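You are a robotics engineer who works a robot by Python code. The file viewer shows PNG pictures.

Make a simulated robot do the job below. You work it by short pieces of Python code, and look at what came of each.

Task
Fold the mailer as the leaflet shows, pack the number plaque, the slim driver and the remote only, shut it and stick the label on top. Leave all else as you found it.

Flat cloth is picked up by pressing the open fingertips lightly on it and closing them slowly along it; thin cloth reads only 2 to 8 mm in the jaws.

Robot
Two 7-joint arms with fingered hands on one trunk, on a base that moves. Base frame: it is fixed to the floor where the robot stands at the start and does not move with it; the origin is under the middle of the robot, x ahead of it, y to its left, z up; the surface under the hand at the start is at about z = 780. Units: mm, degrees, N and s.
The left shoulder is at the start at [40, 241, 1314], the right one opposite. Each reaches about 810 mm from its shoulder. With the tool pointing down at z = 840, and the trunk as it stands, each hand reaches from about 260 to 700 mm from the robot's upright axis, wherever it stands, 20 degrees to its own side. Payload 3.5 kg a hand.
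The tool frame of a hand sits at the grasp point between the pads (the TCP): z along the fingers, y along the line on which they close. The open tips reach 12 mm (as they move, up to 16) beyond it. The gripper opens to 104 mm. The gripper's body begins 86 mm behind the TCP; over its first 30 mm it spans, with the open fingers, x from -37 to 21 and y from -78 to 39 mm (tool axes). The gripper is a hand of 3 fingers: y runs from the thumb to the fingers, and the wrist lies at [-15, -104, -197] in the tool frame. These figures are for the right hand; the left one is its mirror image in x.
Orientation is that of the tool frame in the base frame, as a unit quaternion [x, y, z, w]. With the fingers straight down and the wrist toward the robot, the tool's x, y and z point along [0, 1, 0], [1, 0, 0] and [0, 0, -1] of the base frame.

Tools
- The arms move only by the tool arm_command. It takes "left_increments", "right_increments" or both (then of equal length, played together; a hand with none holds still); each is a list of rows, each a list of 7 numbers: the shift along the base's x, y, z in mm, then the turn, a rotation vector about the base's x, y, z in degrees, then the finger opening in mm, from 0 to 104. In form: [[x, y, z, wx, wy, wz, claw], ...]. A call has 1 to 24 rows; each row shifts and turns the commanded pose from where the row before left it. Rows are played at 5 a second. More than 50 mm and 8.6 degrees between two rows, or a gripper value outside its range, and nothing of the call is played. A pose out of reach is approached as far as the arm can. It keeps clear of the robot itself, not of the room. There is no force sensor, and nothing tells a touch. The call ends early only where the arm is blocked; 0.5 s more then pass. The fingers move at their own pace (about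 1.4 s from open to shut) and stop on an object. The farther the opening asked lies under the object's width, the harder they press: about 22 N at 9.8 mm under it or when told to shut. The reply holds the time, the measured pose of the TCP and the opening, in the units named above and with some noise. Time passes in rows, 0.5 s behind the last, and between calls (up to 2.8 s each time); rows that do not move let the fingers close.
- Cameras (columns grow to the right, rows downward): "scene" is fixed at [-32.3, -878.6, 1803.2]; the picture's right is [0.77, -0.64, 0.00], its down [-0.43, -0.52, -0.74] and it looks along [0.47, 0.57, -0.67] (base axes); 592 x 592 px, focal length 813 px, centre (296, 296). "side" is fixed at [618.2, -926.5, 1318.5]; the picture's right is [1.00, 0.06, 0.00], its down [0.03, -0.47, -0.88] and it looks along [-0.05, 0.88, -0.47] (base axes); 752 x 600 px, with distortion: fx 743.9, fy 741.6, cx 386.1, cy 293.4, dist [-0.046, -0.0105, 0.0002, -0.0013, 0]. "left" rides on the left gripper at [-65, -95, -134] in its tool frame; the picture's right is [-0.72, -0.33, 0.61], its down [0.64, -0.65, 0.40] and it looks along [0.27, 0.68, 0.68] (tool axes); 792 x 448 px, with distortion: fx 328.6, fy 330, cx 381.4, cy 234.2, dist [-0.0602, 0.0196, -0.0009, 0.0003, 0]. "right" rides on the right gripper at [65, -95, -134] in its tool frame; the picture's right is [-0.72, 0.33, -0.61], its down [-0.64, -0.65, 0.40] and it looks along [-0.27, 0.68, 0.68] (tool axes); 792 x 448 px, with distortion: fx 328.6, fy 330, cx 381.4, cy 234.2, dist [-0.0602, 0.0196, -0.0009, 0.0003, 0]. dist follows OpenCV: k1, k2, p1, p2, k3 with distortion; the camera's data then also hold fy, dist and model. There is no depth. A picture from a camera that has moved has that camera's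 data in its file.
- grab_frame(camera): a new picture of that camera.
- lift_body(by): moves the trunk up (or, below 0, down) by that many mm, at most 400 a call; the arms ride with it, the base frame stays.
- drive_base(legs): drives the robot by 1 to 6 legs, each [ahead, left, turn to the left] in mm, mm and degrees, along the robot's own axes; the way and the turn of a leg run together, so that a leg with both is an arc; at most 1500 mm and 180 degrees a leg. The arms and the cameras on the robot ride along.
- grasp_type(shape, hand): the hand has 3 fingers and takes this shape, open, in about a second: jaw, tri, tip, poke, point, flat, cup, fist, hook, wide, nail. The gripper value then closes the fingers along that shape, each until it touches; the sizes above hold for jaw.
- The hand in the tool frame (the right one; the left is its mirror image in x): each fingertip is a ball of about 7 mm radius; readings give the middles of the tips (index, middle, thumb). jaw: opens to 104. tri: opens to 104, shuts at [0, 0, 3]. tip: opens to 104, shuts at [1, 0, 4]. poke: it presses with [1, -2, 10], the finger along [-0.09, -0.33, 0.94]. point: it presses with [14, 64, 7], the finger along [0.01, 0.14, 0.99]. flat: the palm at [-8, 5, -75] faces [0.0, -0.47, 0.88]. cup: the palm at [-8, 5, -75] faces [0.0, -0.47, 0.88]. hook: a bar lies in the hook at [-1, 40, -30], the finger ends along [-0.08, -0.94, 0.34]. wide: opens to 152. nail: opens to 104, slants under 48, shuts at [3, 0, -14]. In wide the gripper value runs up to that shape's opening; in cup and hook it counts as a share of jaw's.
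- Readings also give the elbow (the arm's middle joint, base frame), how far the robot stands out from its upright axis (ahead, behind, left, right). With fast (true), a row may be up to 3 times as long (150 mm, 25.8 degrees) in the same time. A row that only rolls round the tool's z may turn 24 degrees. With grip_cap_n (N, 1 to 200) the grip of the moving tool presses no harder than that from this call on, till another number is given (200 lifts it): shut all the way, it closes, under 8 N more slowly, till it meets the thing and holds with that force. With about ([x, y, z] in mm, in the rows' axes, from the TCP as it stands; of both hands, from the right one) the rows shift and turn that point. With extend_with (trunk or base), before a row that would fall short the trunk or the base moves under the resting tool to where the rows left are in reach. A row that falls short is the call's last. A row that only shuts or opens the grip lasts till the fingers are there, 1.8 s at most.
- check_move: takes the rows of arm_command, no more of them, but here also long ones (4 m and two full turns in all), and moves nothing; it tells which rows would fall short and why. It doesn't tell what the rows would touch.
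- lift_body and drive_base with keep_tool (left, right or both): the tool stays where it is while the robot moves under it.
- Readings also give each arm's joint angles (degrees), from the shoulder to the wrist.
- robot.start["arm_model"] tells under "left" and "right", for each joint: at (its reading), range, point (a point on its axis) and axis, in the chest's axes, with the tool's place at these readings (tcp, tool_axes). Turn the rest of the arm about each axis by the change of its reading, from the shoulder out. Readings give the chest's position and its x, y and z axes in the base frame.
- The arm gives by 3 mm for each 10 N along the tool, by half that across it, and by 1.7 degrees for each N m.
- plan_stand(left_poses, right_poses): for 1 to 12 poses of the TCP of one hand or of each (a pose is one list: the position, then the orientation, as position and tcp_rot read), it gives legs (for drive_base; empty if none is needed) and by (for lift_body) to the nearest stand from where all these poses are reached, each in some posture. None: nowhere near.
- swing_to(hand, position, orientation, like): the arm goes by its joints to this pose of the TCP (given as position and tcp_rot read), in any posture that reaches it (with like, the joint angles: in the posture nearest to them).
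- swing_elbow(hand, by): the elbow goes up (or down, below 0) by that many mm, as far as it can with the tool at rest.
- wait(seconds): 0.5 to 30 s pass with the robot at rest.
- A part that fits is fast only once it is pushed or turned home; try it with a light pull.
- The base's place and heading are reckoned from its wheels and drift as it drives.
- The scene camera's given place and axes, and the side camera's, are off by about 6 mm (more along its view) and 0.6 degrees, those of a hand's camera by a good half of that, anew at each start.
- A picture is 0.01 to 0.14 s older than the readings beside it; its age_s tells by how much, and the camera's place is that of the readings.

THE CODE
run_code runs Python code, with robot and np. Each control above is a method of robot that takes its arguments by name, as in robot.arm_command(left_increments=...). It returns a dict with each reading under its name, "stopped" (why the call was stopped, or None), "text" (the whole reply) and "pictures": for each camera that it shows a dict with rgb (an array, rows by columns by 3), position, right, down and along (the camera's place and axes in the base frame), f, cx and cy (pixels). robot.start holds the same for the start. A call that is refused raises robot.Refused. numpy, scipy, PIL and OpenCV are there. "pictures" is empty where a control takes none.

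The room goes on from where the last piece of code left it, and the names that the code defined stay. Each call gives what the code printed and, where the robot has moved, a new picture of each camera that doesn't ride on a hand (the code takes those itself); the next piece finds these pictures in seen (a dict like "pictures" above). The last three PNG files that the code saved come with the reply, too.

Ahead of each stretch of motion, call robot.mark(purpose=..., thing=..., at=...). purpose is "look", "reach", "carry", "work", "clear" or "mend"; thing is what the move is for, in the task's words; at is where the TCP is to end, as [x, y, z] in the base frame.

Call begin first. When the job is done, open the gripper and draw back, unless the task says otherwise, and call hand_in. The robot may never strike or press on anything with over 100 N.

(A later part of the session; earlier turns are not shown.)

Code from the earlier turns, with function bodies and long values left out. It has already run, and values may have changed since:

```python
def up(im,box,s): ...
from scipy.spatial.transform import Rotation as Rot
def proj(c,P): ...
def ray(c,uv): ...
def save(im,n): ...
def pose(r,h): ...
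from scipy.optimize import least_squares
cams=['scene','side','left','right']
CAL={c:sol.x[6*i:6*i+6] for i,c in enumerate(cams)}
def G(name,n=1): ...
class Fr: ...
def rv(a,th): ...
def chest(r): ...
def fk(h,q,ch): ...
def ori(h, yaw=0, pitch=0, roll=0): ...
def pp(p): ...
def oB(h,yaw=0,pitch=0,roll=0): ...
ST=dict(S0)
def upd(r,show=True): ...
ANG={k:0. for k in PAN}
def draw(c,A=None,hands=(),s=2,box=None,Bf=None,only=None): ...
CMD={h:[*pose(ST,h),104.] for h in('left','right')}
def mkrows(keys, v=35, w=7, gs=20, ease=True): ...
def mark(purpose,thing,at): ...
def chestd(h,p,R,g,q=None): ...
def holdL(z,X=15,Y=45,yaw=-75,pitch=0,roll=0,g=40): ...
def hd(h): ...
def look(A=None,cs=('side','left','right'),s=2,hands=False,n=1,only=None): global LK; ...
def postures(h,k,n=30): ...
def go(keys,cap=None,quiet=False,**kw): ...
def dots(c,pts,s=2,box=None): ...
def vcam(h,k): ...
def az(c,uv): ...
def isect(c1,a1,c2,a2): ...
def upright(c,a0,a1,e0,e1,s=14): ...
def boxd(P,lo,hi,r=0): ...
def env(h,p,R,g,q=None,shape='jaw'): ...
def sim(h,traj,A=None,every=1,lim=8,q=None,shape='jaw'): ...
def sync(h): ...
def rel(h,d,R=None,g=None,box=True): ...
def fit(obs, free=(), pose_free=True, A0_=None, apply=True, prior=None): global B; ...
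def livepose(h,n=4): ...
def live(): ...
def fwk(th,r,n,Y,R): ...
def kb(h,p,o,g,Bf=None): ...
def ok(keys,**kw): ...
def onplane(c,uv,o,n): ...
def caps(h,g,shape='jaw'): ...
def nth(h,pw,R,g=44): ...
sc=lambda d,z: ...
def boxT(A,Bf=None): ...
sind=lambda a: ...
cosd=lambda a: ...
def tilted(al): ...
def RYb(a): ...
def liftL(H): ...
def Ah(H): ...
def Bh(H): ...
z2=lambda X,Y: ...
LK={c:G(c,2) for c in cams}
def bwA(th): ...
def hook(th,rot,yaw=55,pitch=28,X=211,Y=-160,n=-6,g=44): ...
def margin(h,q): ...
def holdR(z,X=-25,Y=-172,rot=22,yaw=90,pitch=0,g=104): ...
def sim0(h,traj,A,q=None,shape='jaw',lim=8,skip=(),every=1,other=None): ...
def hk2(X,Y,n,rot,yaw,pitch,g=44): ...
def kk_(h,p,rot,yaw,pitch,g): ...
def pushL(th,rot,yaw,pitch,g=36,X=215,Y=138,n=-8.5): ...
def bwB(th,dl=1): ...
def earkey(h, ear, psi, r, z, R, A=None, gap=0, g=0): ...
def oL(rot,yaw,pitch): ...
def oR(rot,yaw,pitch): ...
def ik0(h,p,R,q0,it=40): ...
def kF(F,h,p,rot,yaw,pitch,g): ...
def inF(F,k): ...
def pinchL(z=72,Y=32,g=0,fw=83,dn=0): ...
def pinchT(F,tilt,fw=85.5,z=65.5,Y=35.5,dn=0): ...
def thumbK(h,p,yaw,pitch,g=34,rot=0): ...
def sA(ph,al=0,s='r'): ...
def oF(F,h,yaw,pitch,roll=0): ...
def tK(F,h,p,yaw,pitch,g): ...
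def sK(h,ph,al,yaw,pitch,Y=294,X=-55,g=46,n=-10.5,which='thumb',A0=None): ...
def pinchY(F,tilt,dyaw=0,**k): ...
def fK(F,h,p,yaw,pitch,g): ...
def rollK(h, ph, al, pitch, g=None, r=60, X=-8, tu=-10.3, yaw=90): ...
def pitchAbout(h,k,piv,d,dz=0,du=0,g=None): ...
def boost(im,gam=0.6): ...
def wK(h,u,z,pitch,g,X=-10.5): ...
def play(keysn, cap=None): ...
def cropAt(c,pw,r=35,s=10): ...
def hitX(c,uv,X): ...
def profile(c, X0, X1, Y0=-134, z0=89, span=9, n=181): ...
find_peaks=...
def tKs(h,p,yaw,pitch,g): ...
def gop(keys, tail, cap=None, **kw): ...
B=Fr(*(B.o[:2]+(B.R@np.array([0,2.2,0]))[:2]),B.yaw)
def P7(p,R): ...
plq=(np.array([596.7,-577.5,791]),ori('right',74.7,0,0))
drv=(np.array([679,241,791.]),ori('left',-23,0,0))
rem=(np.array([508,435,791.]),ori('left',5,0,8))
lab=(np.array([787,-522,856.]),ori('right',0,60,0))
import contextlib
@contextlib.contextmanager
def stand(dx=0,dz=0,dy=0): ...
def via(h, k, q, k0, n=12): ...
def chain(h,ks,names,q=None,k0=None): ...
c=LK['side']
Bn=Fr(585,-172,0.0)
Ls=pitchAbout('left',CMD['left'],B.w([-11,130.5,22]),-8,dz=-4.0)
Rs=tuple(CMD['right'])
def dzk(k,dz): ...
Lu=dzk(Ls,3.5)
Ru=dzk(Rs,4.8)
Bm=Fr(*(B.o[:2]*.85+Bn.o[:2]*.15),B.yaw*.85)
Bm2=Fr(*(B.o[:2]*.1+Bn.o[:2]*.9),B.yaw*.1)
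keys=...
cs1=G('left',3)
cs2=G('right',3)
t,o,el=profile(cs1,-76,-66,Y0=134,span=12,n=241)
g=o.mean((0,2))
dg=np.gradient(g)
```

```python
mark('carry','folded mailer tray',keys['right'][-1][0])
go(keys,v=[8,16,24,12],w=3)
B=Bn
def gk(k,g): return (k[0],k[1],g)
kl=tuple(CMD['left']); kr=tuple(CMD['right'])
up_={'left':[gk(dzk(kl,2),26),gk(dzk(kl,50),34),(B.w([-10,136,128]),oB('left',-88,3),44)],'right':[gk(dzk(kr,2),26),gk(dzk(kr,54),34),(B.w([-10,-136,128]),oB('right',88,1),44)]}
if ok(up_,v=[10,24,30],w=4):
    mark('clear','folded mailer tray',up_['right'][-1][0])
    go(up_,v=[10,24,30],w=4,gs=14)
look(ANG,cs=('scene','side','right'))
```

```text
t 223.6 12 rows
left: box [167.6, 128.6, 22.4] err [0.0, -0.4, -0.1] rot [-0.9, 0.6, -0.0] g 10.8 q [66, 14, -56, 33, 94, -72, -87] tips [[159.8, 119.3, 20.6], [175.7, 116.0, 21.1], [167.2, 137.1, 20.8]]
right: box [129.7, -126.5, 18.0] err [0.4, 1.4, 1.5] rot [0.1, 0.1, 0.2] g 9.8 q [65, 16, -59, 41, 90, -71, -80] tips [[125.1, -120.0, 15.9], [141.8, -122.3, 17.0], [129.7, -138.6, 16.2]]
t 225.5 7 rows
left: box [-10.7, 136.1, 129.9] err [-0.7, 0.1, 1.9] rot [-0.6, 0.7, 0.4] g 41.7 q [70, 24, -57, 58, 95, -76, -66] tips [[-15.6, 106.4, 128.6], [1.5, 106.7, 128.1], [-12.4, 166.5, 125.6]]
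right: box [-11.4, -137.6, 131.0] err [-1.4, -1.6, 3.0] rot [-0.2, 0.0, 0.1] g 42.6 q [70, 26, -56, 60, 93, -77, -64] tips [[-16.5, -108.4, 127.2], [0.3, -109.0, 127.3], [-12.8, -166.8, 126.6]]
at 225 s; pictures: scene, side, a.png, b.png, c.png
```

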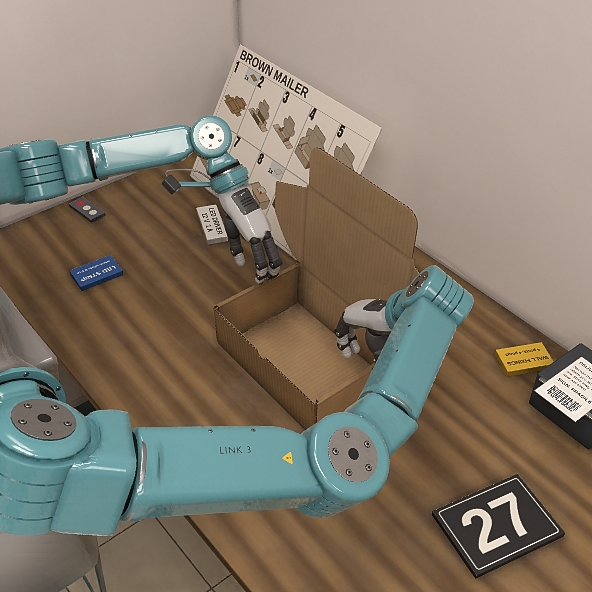

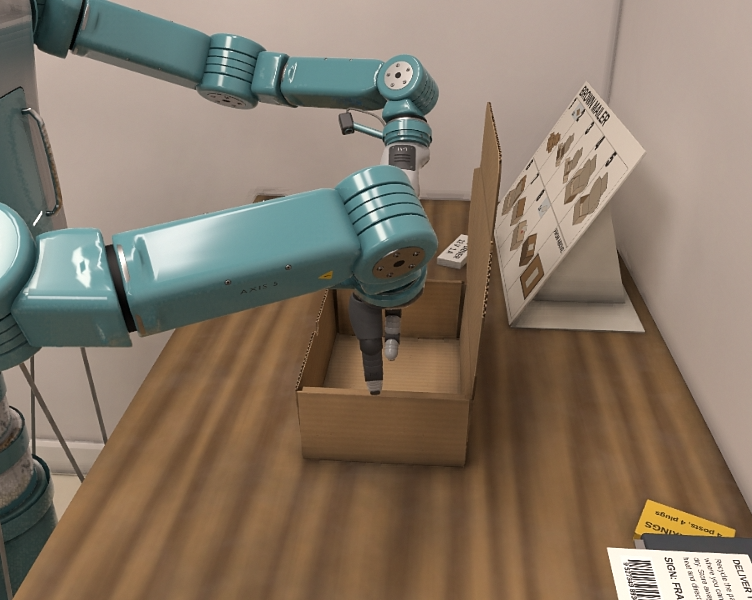

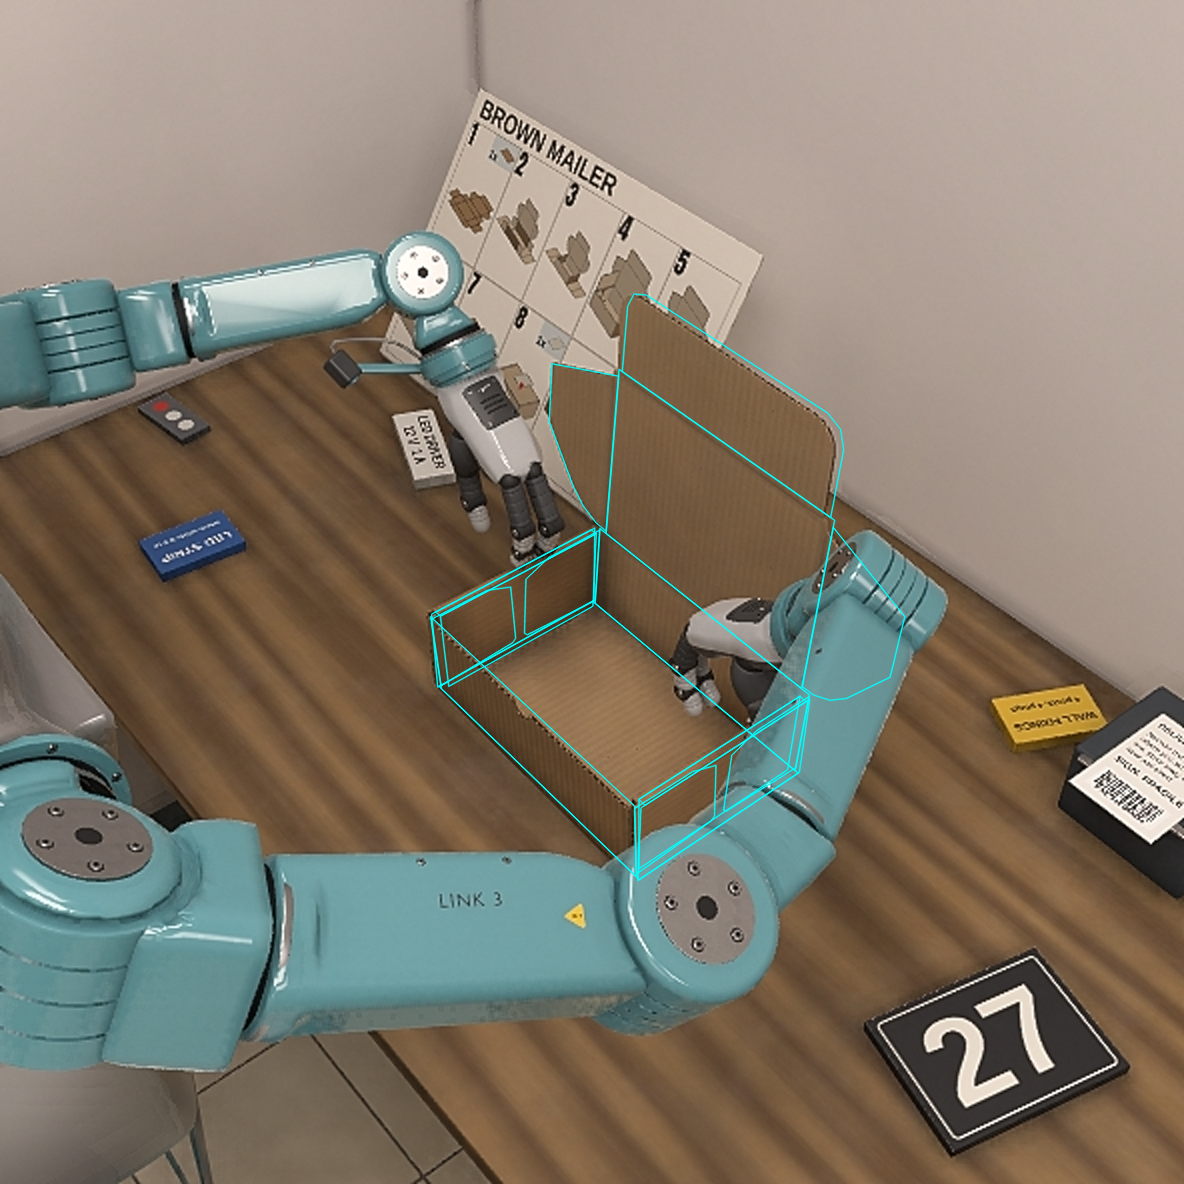

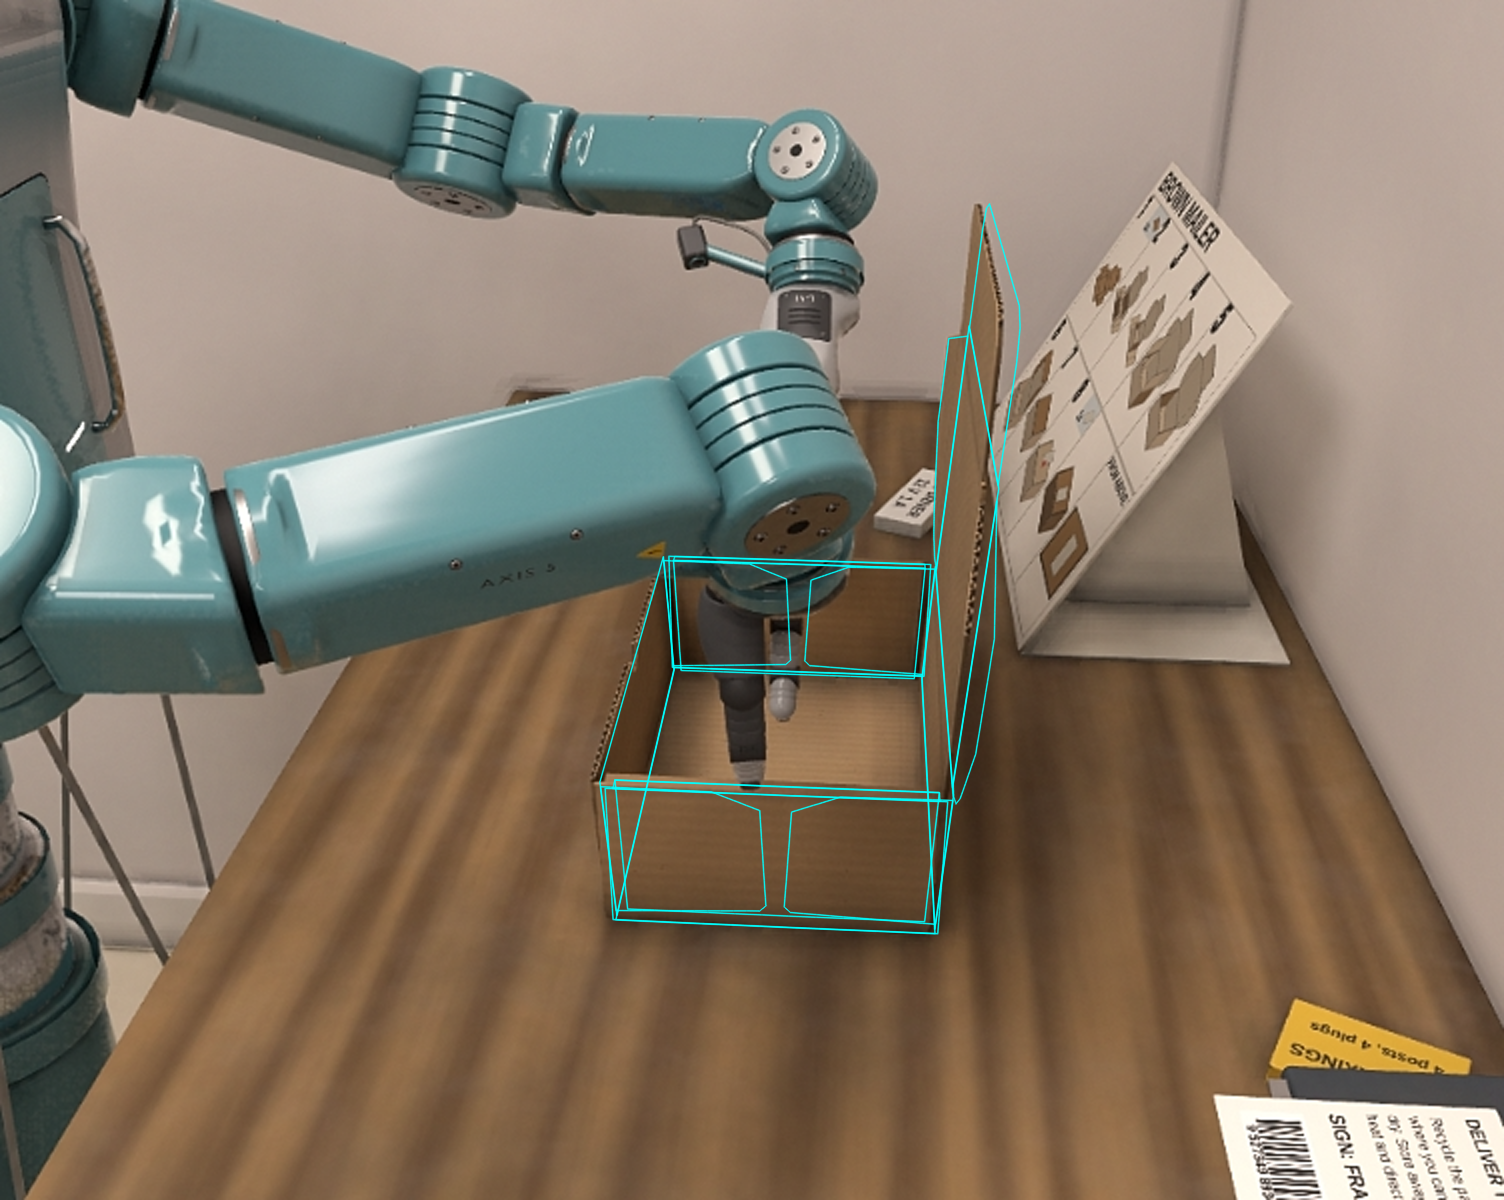

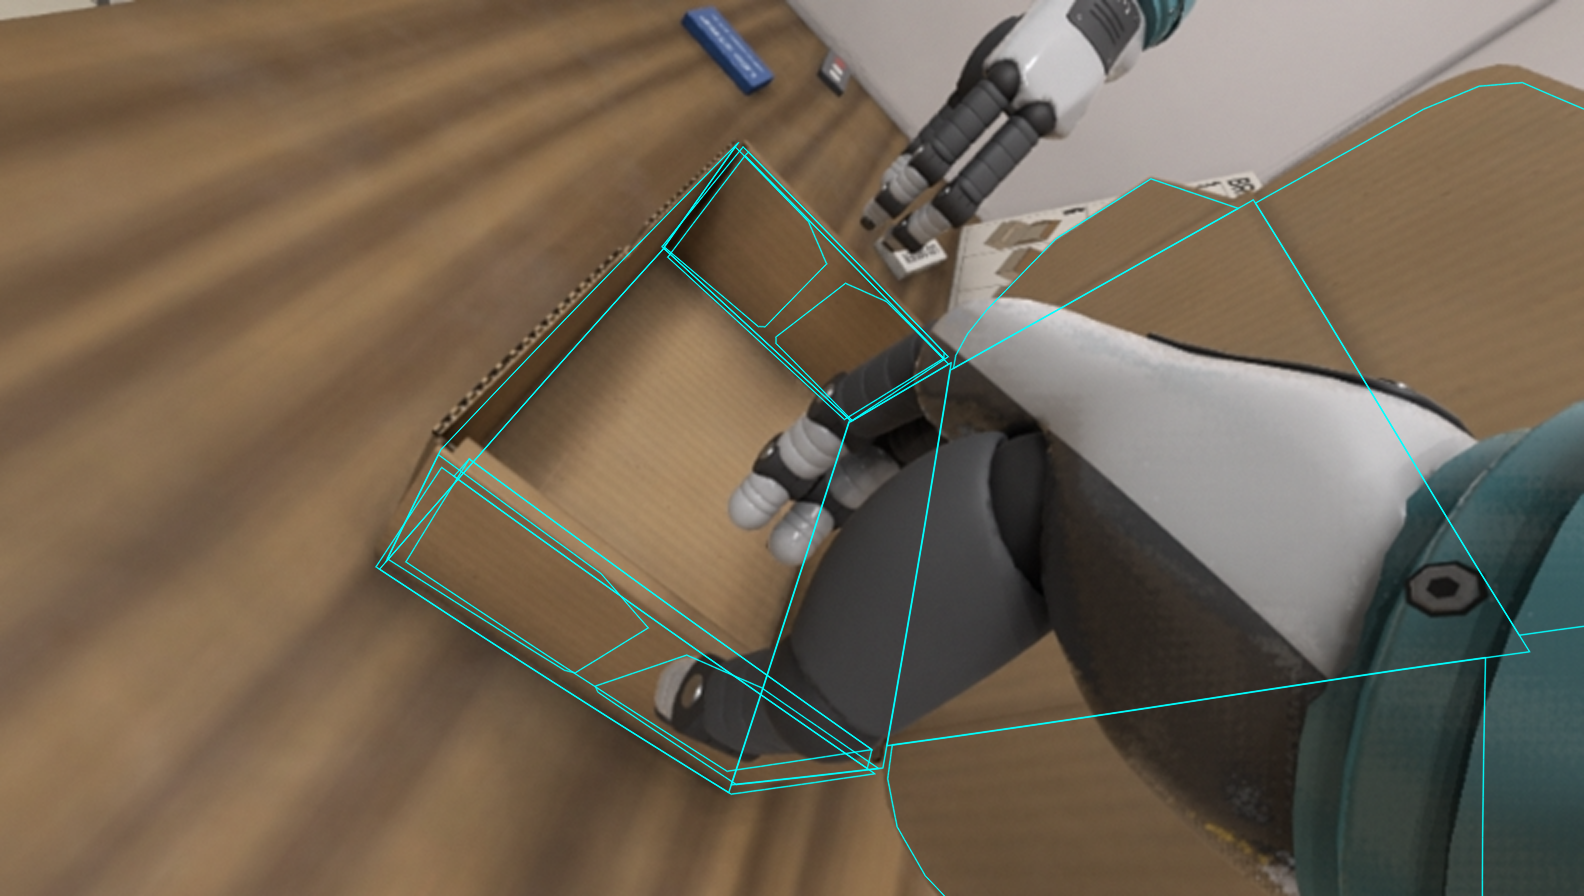

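```python
LK={c:G(c,4) for c in cams}
pw=B.w([-30,-126,3]); u,v=proj(LK['left'],pw); print(u,v)
save(boost(up(LK['left']['rgb'],(int(u)-70,int(v)-80,int(u)+70,int(v)+60),8)),'a.png')
obs=[('scene','fw',-175.5,130.5,0,z2(429,613)),('scene','fw',-175.5,-130.5,0,z2(634,801)),('scene','dl',309.5,202,0,z2(553,363)),('scene','sl',-88,135,-1.5,z2(433,683)),
('side','sr',88,-135,-1.5,z2(930,931)),('side','sr',-88,-135,-1.5,z2(608,917)),('side','tuck',425,98,0,z2(978,205)),('side','sr',88,-221.5,-1.5,z2(944,797)),('side','fw',-175.5,-130.5,0,z2(593,781)),
('right','fw',-175.5,130.5,0,z2(738,141)),('right','fw',-175.5,-130.5,0,z2(435,433)),('right','sr',-88,-135,-1.5,z2(378,553)),('right','dl',309.5,202,0,z2(1149,178))]
fit(obs,free=['fw','bw','lid'])
for c,f in zip(('side','left'),'bc'): save(draw(LK[c],ANG,[],2),f+'.png')
```

```text
408.19416982217035 164.51993224220843
pose [583.7, -169.4, -0.6] {'fw': 86.4, 'bw': 82.6, 'lid': 6.6} res [1.2, 3.9, 0.9, 0.5, 1.2, 1.0, 1.2, 2.2, 1.9, 1.0, 1.2, 3.1, 0.7]
at 225 s; pictures: a.png, b.png, c.png
```

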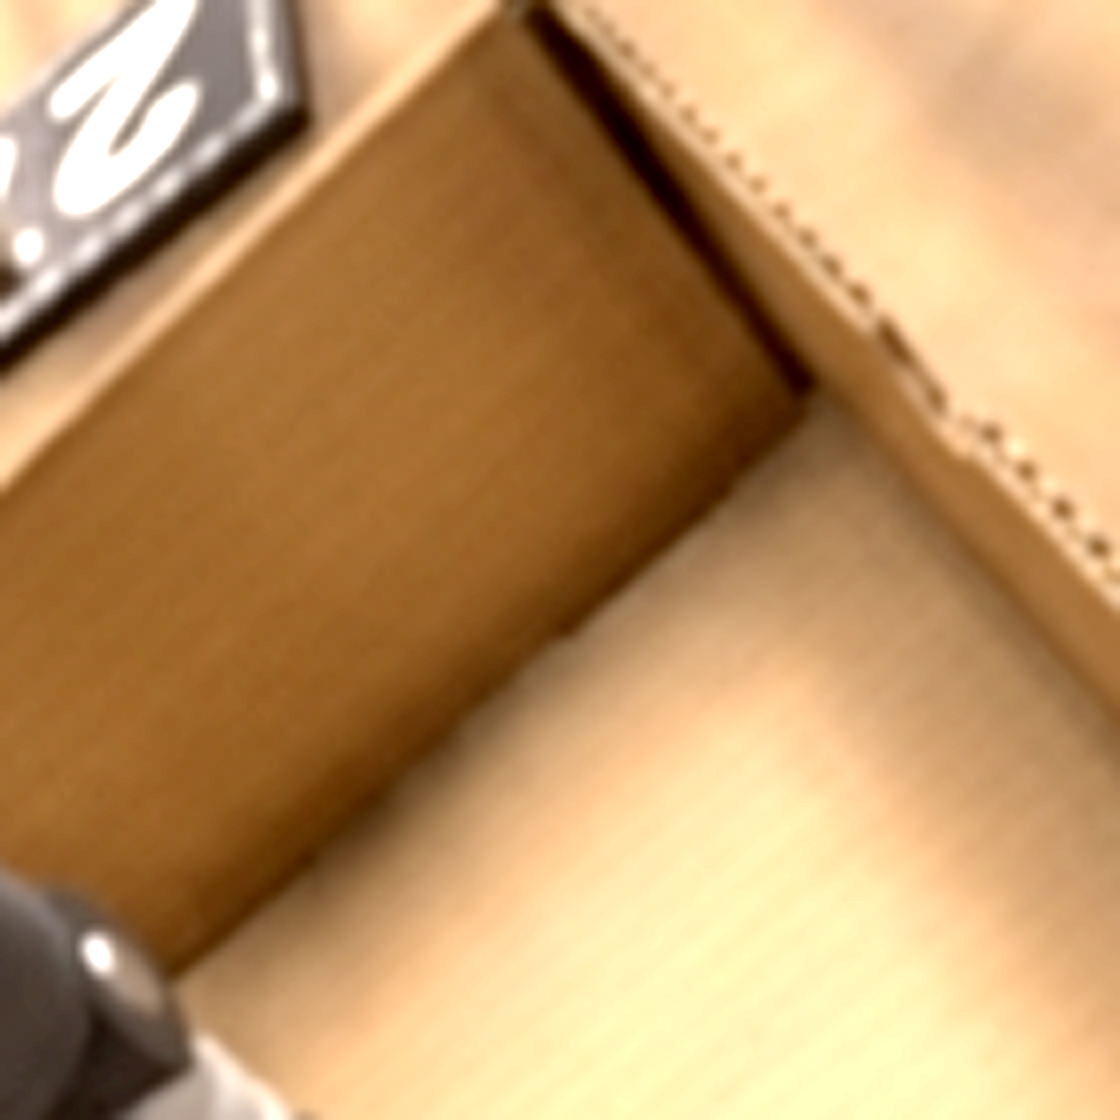

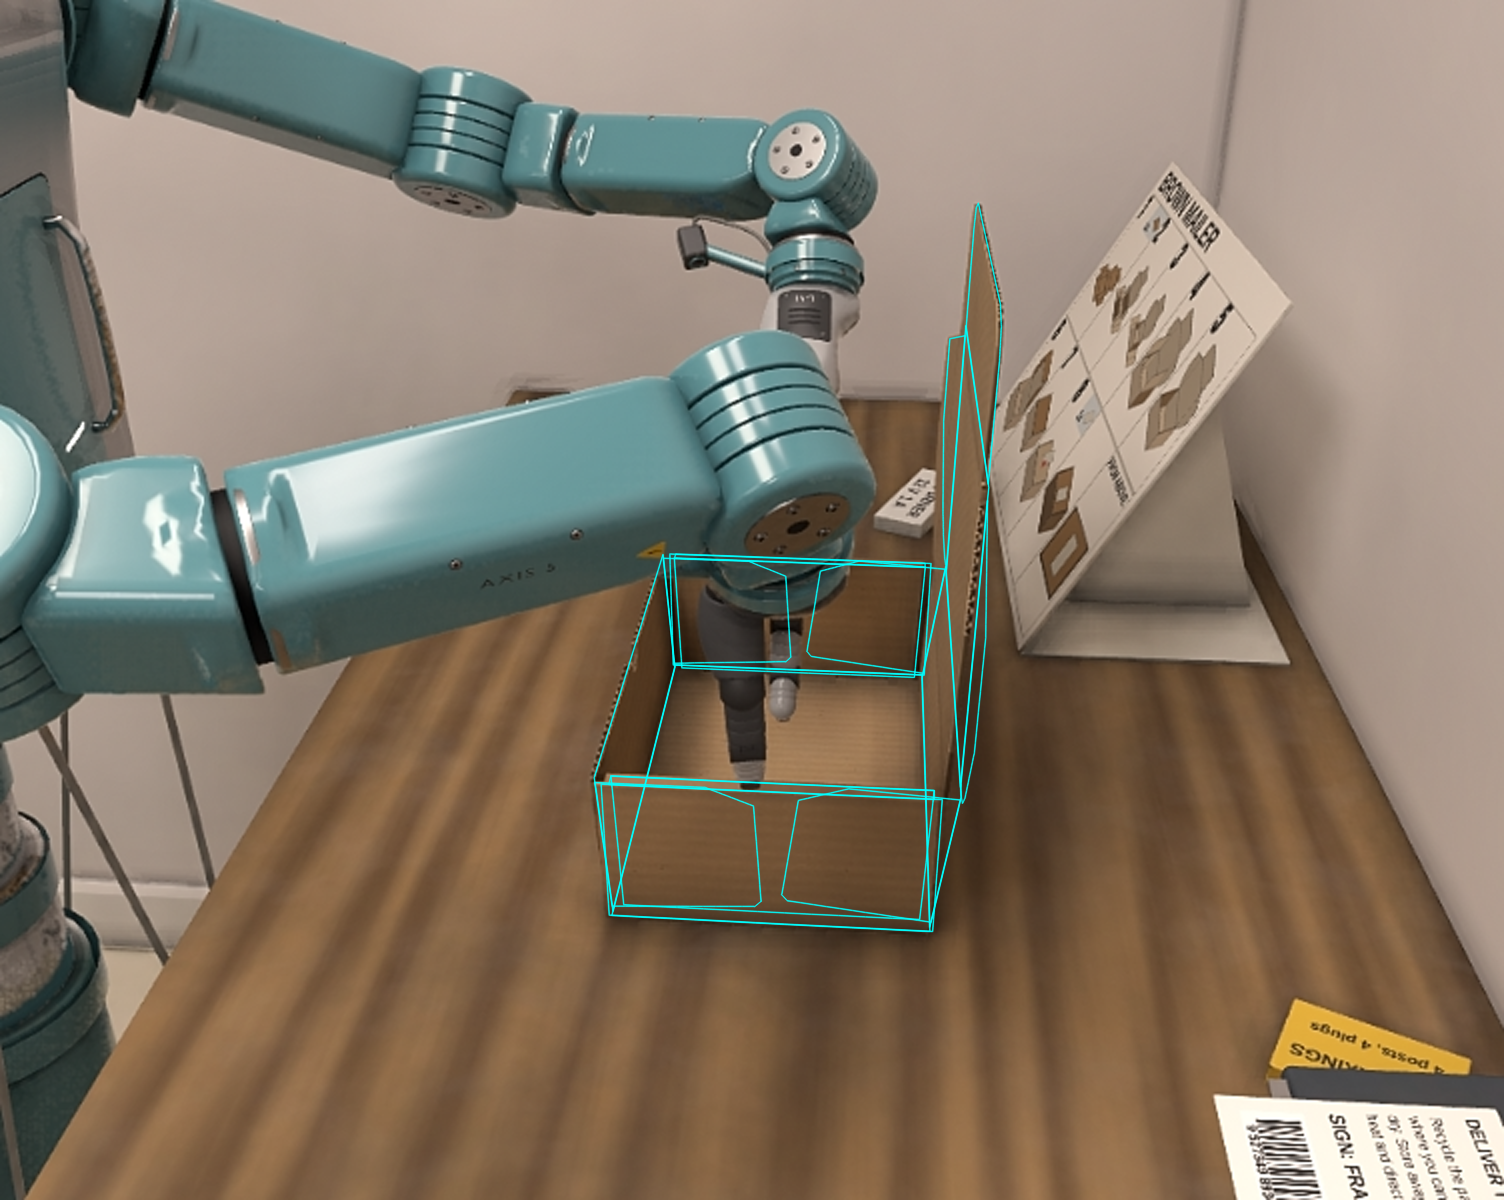

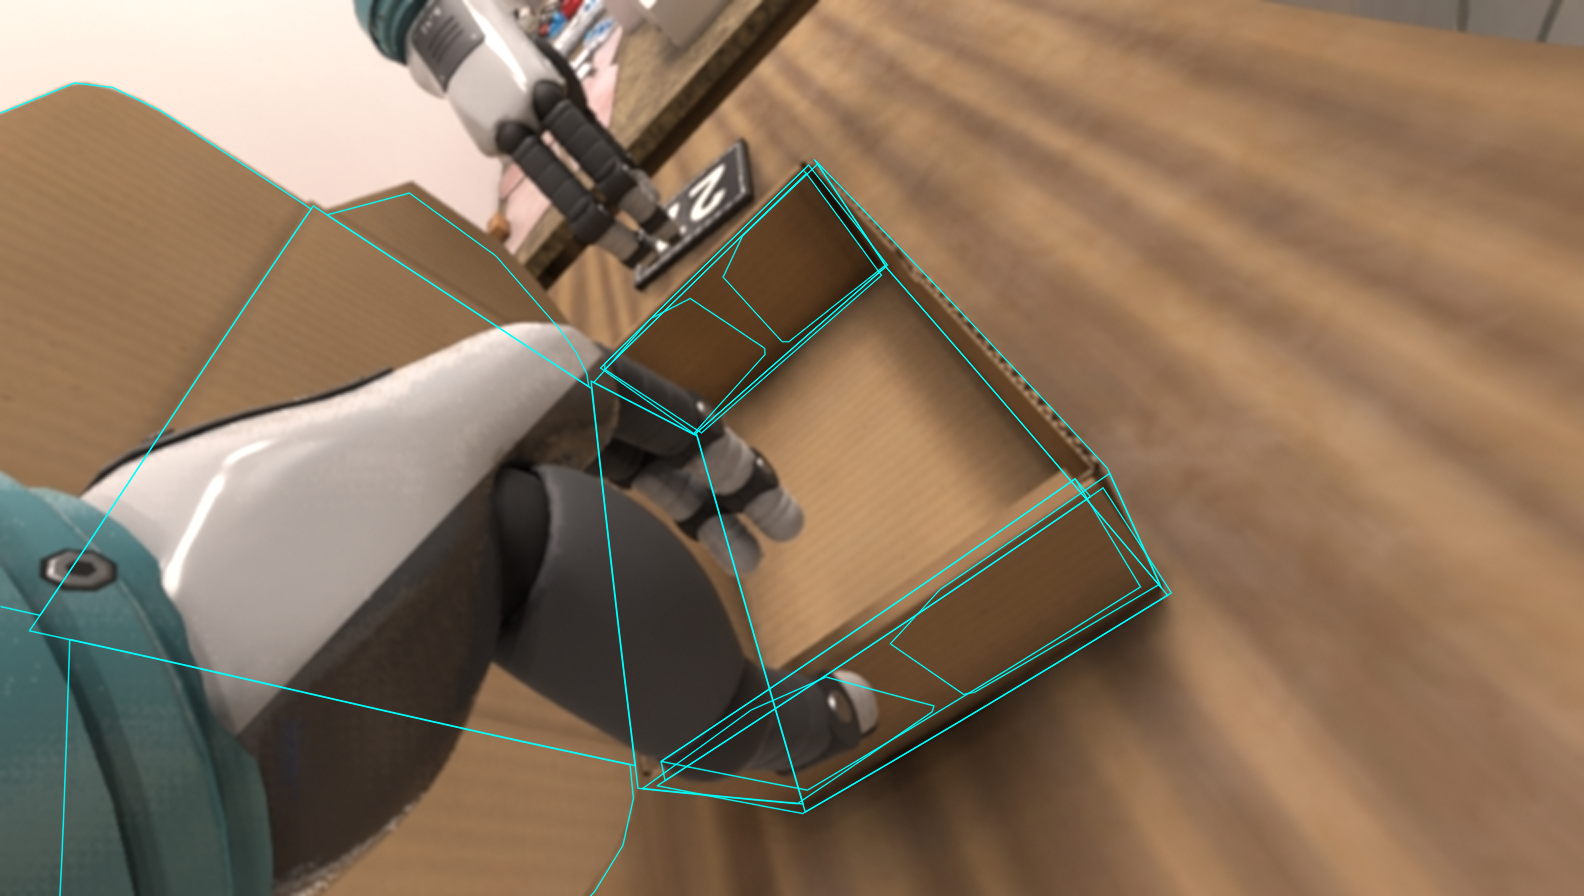

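```python
ANG['lid']=0; ANG['bw']=87.5
fit(obs,free=['fw','bw'])
print(CAL)
c=LK['scene']
save(up(c['rgb'],(420,460,580,590),8),'a.png')
save(np.hstack([up(c['rgb'],(60,185,120,255),12),up(c['rgb'],(182,190,242,260),12)]),'b.png')
```

```text
pose [584.3, -169.9, -0.8] {'fw': 86.2, 'bw': 87.5} res [0.8, 4.0, 1.6, 1.1, 1.4, 0.9, 1.6, 2.6, 1.8, 0.9, 0.8, 3.2, 0.9]
{'scene': array([ 3.144019  , -0.77162963,  1.31550745,  0.35489315, -0.0356161 ,
        0.57115434]), 'side': array([ 1.47630035,  0.15989077, -2.3503261 ,  0.0349079 ,  0.1153552 ,
        0.34936793]), 'left': array([-5.28588703,  0.69791426,  0.23023909, -0.06454804,  0.17873167,
       -0.0053054 ]), 'right': array([ 3.99287274, -0.0160983 ,  0.56526641, -0.05090092, -0.07135142,
        0.02559213])}
at 225 s; pictures: a.png, b.png
```

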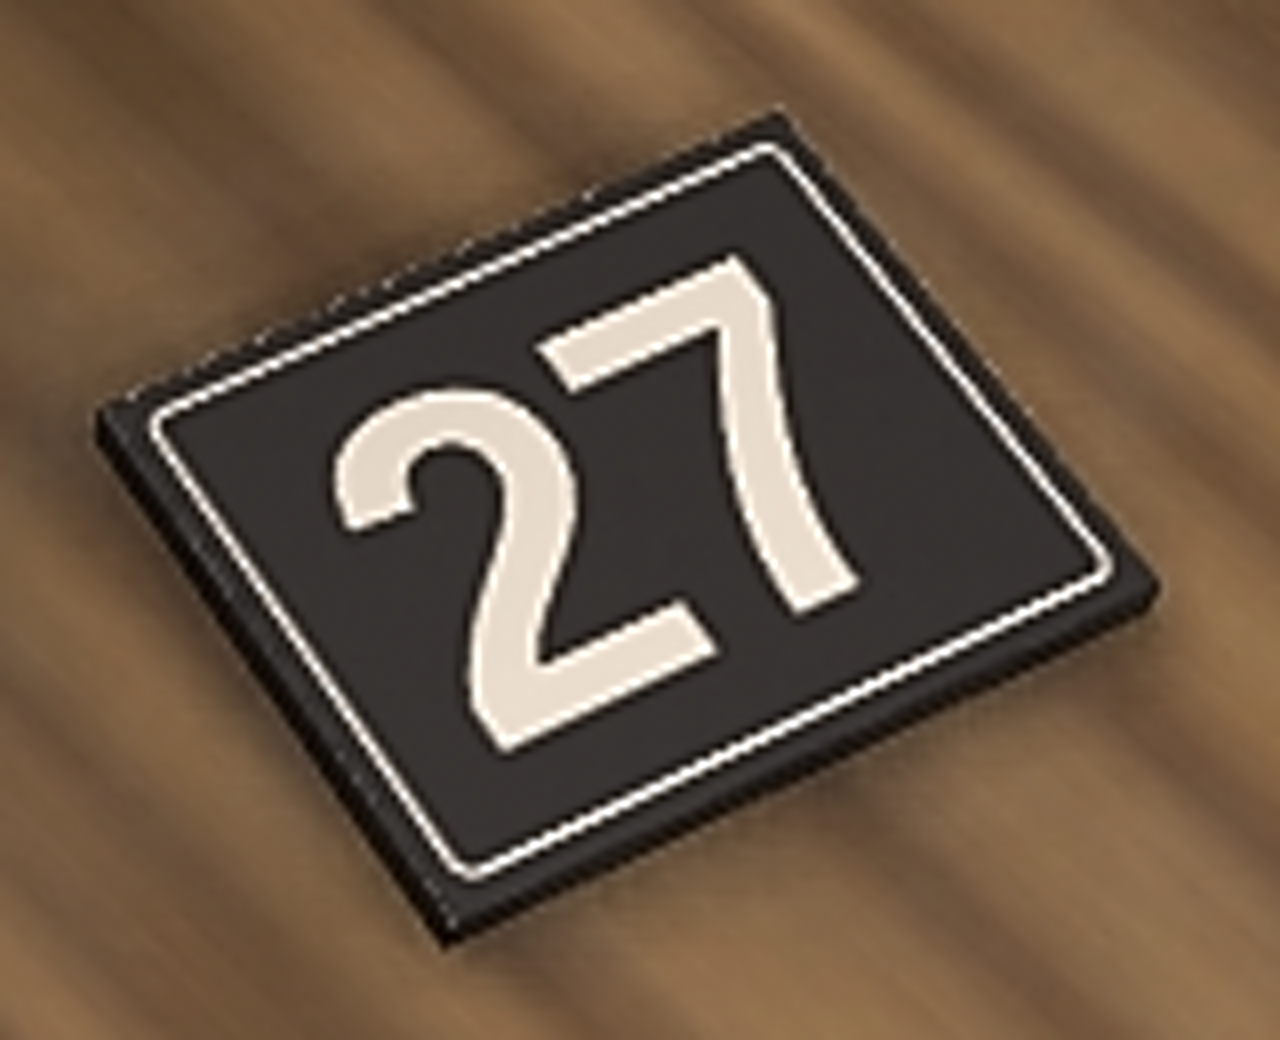

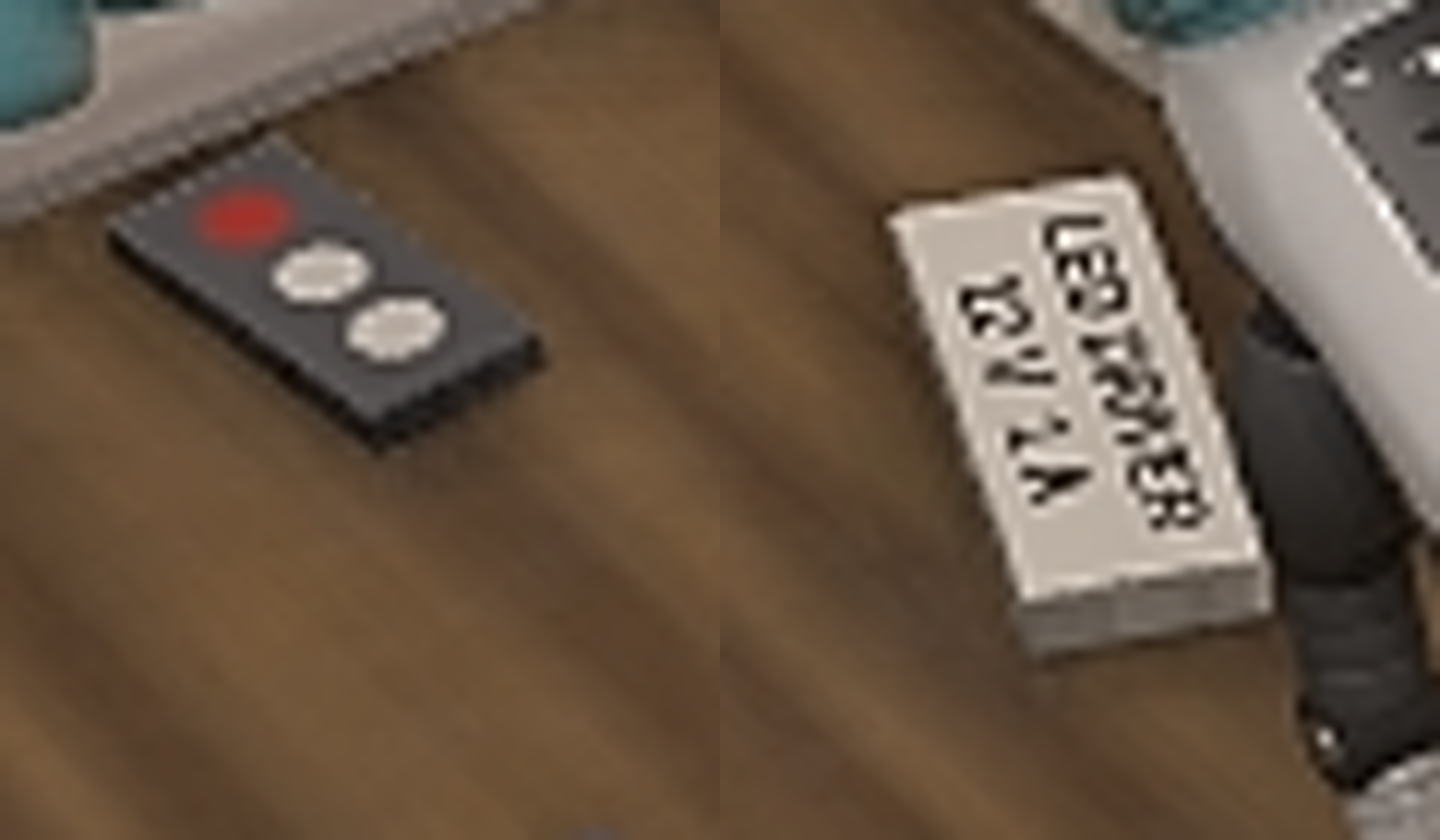

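```python
def zz(box,s): return lambda X,Y:(box[0]+(X+.5)/s-.5,box[1]+(Y+.5)/s-.5)
def corner(o,i,j,t):
    x,y,yaw,L,W,H=o; a=np.radians(yaw); return np.array([x+i*L/2*np.cos(a)-j*W/2*np.sin(a),y+i*L/2*np.sin(a)+j*W/2*np.cos(a),780+t*H])
def fitbox(o0,obs,fix=()):
    o0=np.array(o0,float); w=np.array([100 if i in fix else .01 for i in range(6)])
    f=lambda o:np.r_[np.concatenate([proj(c,corner(o,*ijt))-uv for c,ijt,uv in obs]),(o-o0)*w]
    s=least_squares(f,o0,loss='soft_l1'); print(pp(s.x),'res',np.round(np.linalg.norm(s.fun[:-6].reshape(-1,2),axis=1),1).tolist()); return s.x
sc=LK['scene']; f=zz((420,460),8)
oP=[(sc,(-1,1,1),f(97,410)),(sc,(1,1,1),f(783,108)),(sc,(1,-1,1),f(1162,578)),(sc,(-1,-1,1),f(452,925)),(sc,(-1,-1,0),f(446,950)),(sc,(1,-1,0),f(1153,604)),(sc,(-1,1,0),f(96,438))]
PLQ=fitbox([597,-577,-15,150,107,8],oP)
f=zz((60,185),12)
oRm=[(sc,(1,1,1),f(107,222)),(sc,(1,-1,1),f(275,133)),(sc,(-1,-1,1),f(540,335)),(sc,(-1,1,1),f(370,425)),(sc,(-1,1,0),f(378,455)),(sc,(-1,-1,0),f(545,363)),(sc,(1,1,0),f(112,250))]
REM=fitbox([507,446,95,81,35,9],oRm)
f=zz((182-60,190),12)
oD=[(sc,(1,1,1),f(890,212)),(sc,(1,-1,1),f(1130,172)),(sc,(-1,-1,1),f(1268,558)),(sc,(-1,1,1),f(1022,602)),(sc,(-1,1,0),f(1028,657)),(sc,(-1,-1,0),f(1272,610))]
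DRV=fitbox([679,241,67,107,42,13],oD)
```

```text
[598.0, -578.9, -13.6, 150.5, 109.1, 8.5] res [0.3, 0.2, 0.3, 0.2, 0.2, 0.1, 0.4]
[507.7, 449.6, 95.4, 80.7, 35.1, 6.5] res [0.2, 0.4, 0.1, 0.2, 0.3, 0.3, 0.0]
[679.8, 243.3, 66.9, 111.5, 41.8, 11.4] res [0.1, 0.2, 0.1, 0.1, 0.2, 0.2]
at 225 s; pictures: none, as the robot has not moved
```

```python
kR=(np.array([PLQ[0]-60,PLQ[1],920.]),ori('right',PLQ[2]+90,0,0),104)
kL=(np.array([DRV[0]-60,DRV[1],920.]),ori('left',DRV[2]-90,0,0),62)
keys={'left':[kL],'right':[kR]}
rows,traj=mkrows(keys,v=42,w=7)
sim0('left',traj['left'],ANG,every=3); sim0('right',traj['right'],ANG,every=3)
if ok(keys,v=42,w=7):
    mark('reach','number plaque and slim driver',[PLQ[0],PLQ[1],870])
    if go(keys,v=42,w=7):
        r=upd(robot.drive_base(legs=[[60,0,0]])); print(r['text'][:200],r.get('stopped'),ST['robot x, y, heading'])
        if not r.get('stopped'):
            r=upd(robot.lift_body(by=-50)); print(r.get('stopped'),ST['chest position'],ST['chest axes'])
            r=upd(robot.grasp_type(shape='wide',hand='right'))
        for h in('left','right'): CMD[h]=[*pose(ST,h),ST[h+'_gripper_width']]
        print(ST['text'])
        look(ANG,cs=('scene','left','right'),n=2)
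```

```text
1 [-9, 150, 129] [70, 27, -57, 60, 94, -74, -63] 0 elb [318, 190, 1096] {} {} 
4 [3, 233, 132] [67, 38, -54, 67, 92, -68, -50] 0 elb [289, 241, 1098] {} {} 
7 [15, 315, 136] [65, 46, -53, 68, 87, -62, -37] 0 elb [264, 275, 1107] {} {} 
10 [27, 397, 139] [66, 51, -53, 64, 82, -58, -24] 0 elb [250, 292, 1117] {} {} 
11 [29, 414, 140] [66, 51, -53, 62, 81, -57, -22] 0 elb [250, 294, 1119] {} {} 
1 [-9, -154, 129] [70, 28, -56, 61, 93, -77, -65] 0 elb [320, -527, 1096] {} {} 
4 [-19, -234, 132] [67, 38, -53, 65, 96, -79, -68] 0 elb [293, -574, 1100] {} {} 
7 [-29, -314, 136] [66, 46, -50, 63, 99, -82, -73] 0 elb [269, -607, 1108] {} {} 
10 [-38, -394, 139] [66, 50, -48, 55, 101, -86, -81] 0 elb [255, -626, 1120] {} {} 
11 [-40, -410, 140] [67, 51, -48, 52, 102, -87, -83] 0 elb [254, -628, 1122] {} {} 
t 228.2 11 rows
left: box [32.1, 414.2, 138.3] err [2.7, 0.5, -1.7] rot [-0.8, -0.5, 0.4] g 61.5 q [65, 50, -51, 62, 81, -57, -23] tips [[64.2, 394.1, 134.8], [71.7, 409.6, 134.4], [-4.4, 428.9, 134.3]]
right: box [-38.6, -410.1, 142.6] err [1.8, -0.4, 2.6] rot [0.1, -0.1, 0.0] g 100.8 q [68, 51, -49, 51, 102, -87, -84] tips [[-32.0, -352.0, 139.8], [-15.7, -355.3, 138.0], [-52.3, -468.2, 141.5]]
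t: 229.6
left_position: [680.6, 245.5, 918.6]
left_tcp_rot: [0.832, 0.554, 0.001, 0.008]
left_gripper_width: 61.5
left_shape: jaw
left_fingertips: [[-6.7, 37.2, 4.1], [10.5, 38.4, 4.3], [0.1, -39.4, 3 None [62.3, -166.3, 0.2]
None [118.4, -167.1, 1162.1] [[0.9864, 0.0062, -0.164], [-0.0062, 1.0, 0.0], [0.164, 0.001, 0.9865]]
t: 231.7
left_position: [682.1, 245.8, 868.3]
left_tcp_rot: [0.832, 0.554, 0.0, 0.007]
left_gripper_width: 61.5
left_shape: jaw
left_fingertips: [[-6.7, 37.2, 4.1], [10.5, 38.4, 4.3], [0.1, -39.4, 3.5]]
left_joint angles: [55.7, 46.3, -27.7, 67.5, 67.4, -66.2, -23.5]
left_elbow: [313.6, 285.2, 1024.0]
right_position: [601.4, -575.7, 872.2]
right_tcp_rot: [0.117, 0.993, 0.0, 0.001]
right_gripper_width: 149.5
right_shape: wide
right_fingertips: [[5.5, 81.0, -12.7], [-10.4, 80.0, -11.1], [1.0, -83.7, -15.1]]
right_joint angles: [57.6, 45.8, -20.9, 57.8, 83.9, -96.8, -80.3]
right_elbow: [324.3, -615.3, 1035.2]
trunk travel left (down, up): [-256.0, 498.0]
robot x, y, heading: [62.6, -166.3, 0.2]
stands out: [694.0, 240.0, 531.0, 571.0]
chest position: [119.8, -166.6, 1162.9]
chest axes: [[0.9863, 0.0062, -0.1647], [-0.0063, 1.0, 0.0], [0.1647, 0.001, 0.9863]]
at 232 s; pictures: scene, side, a.png, b.png, c.png
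```

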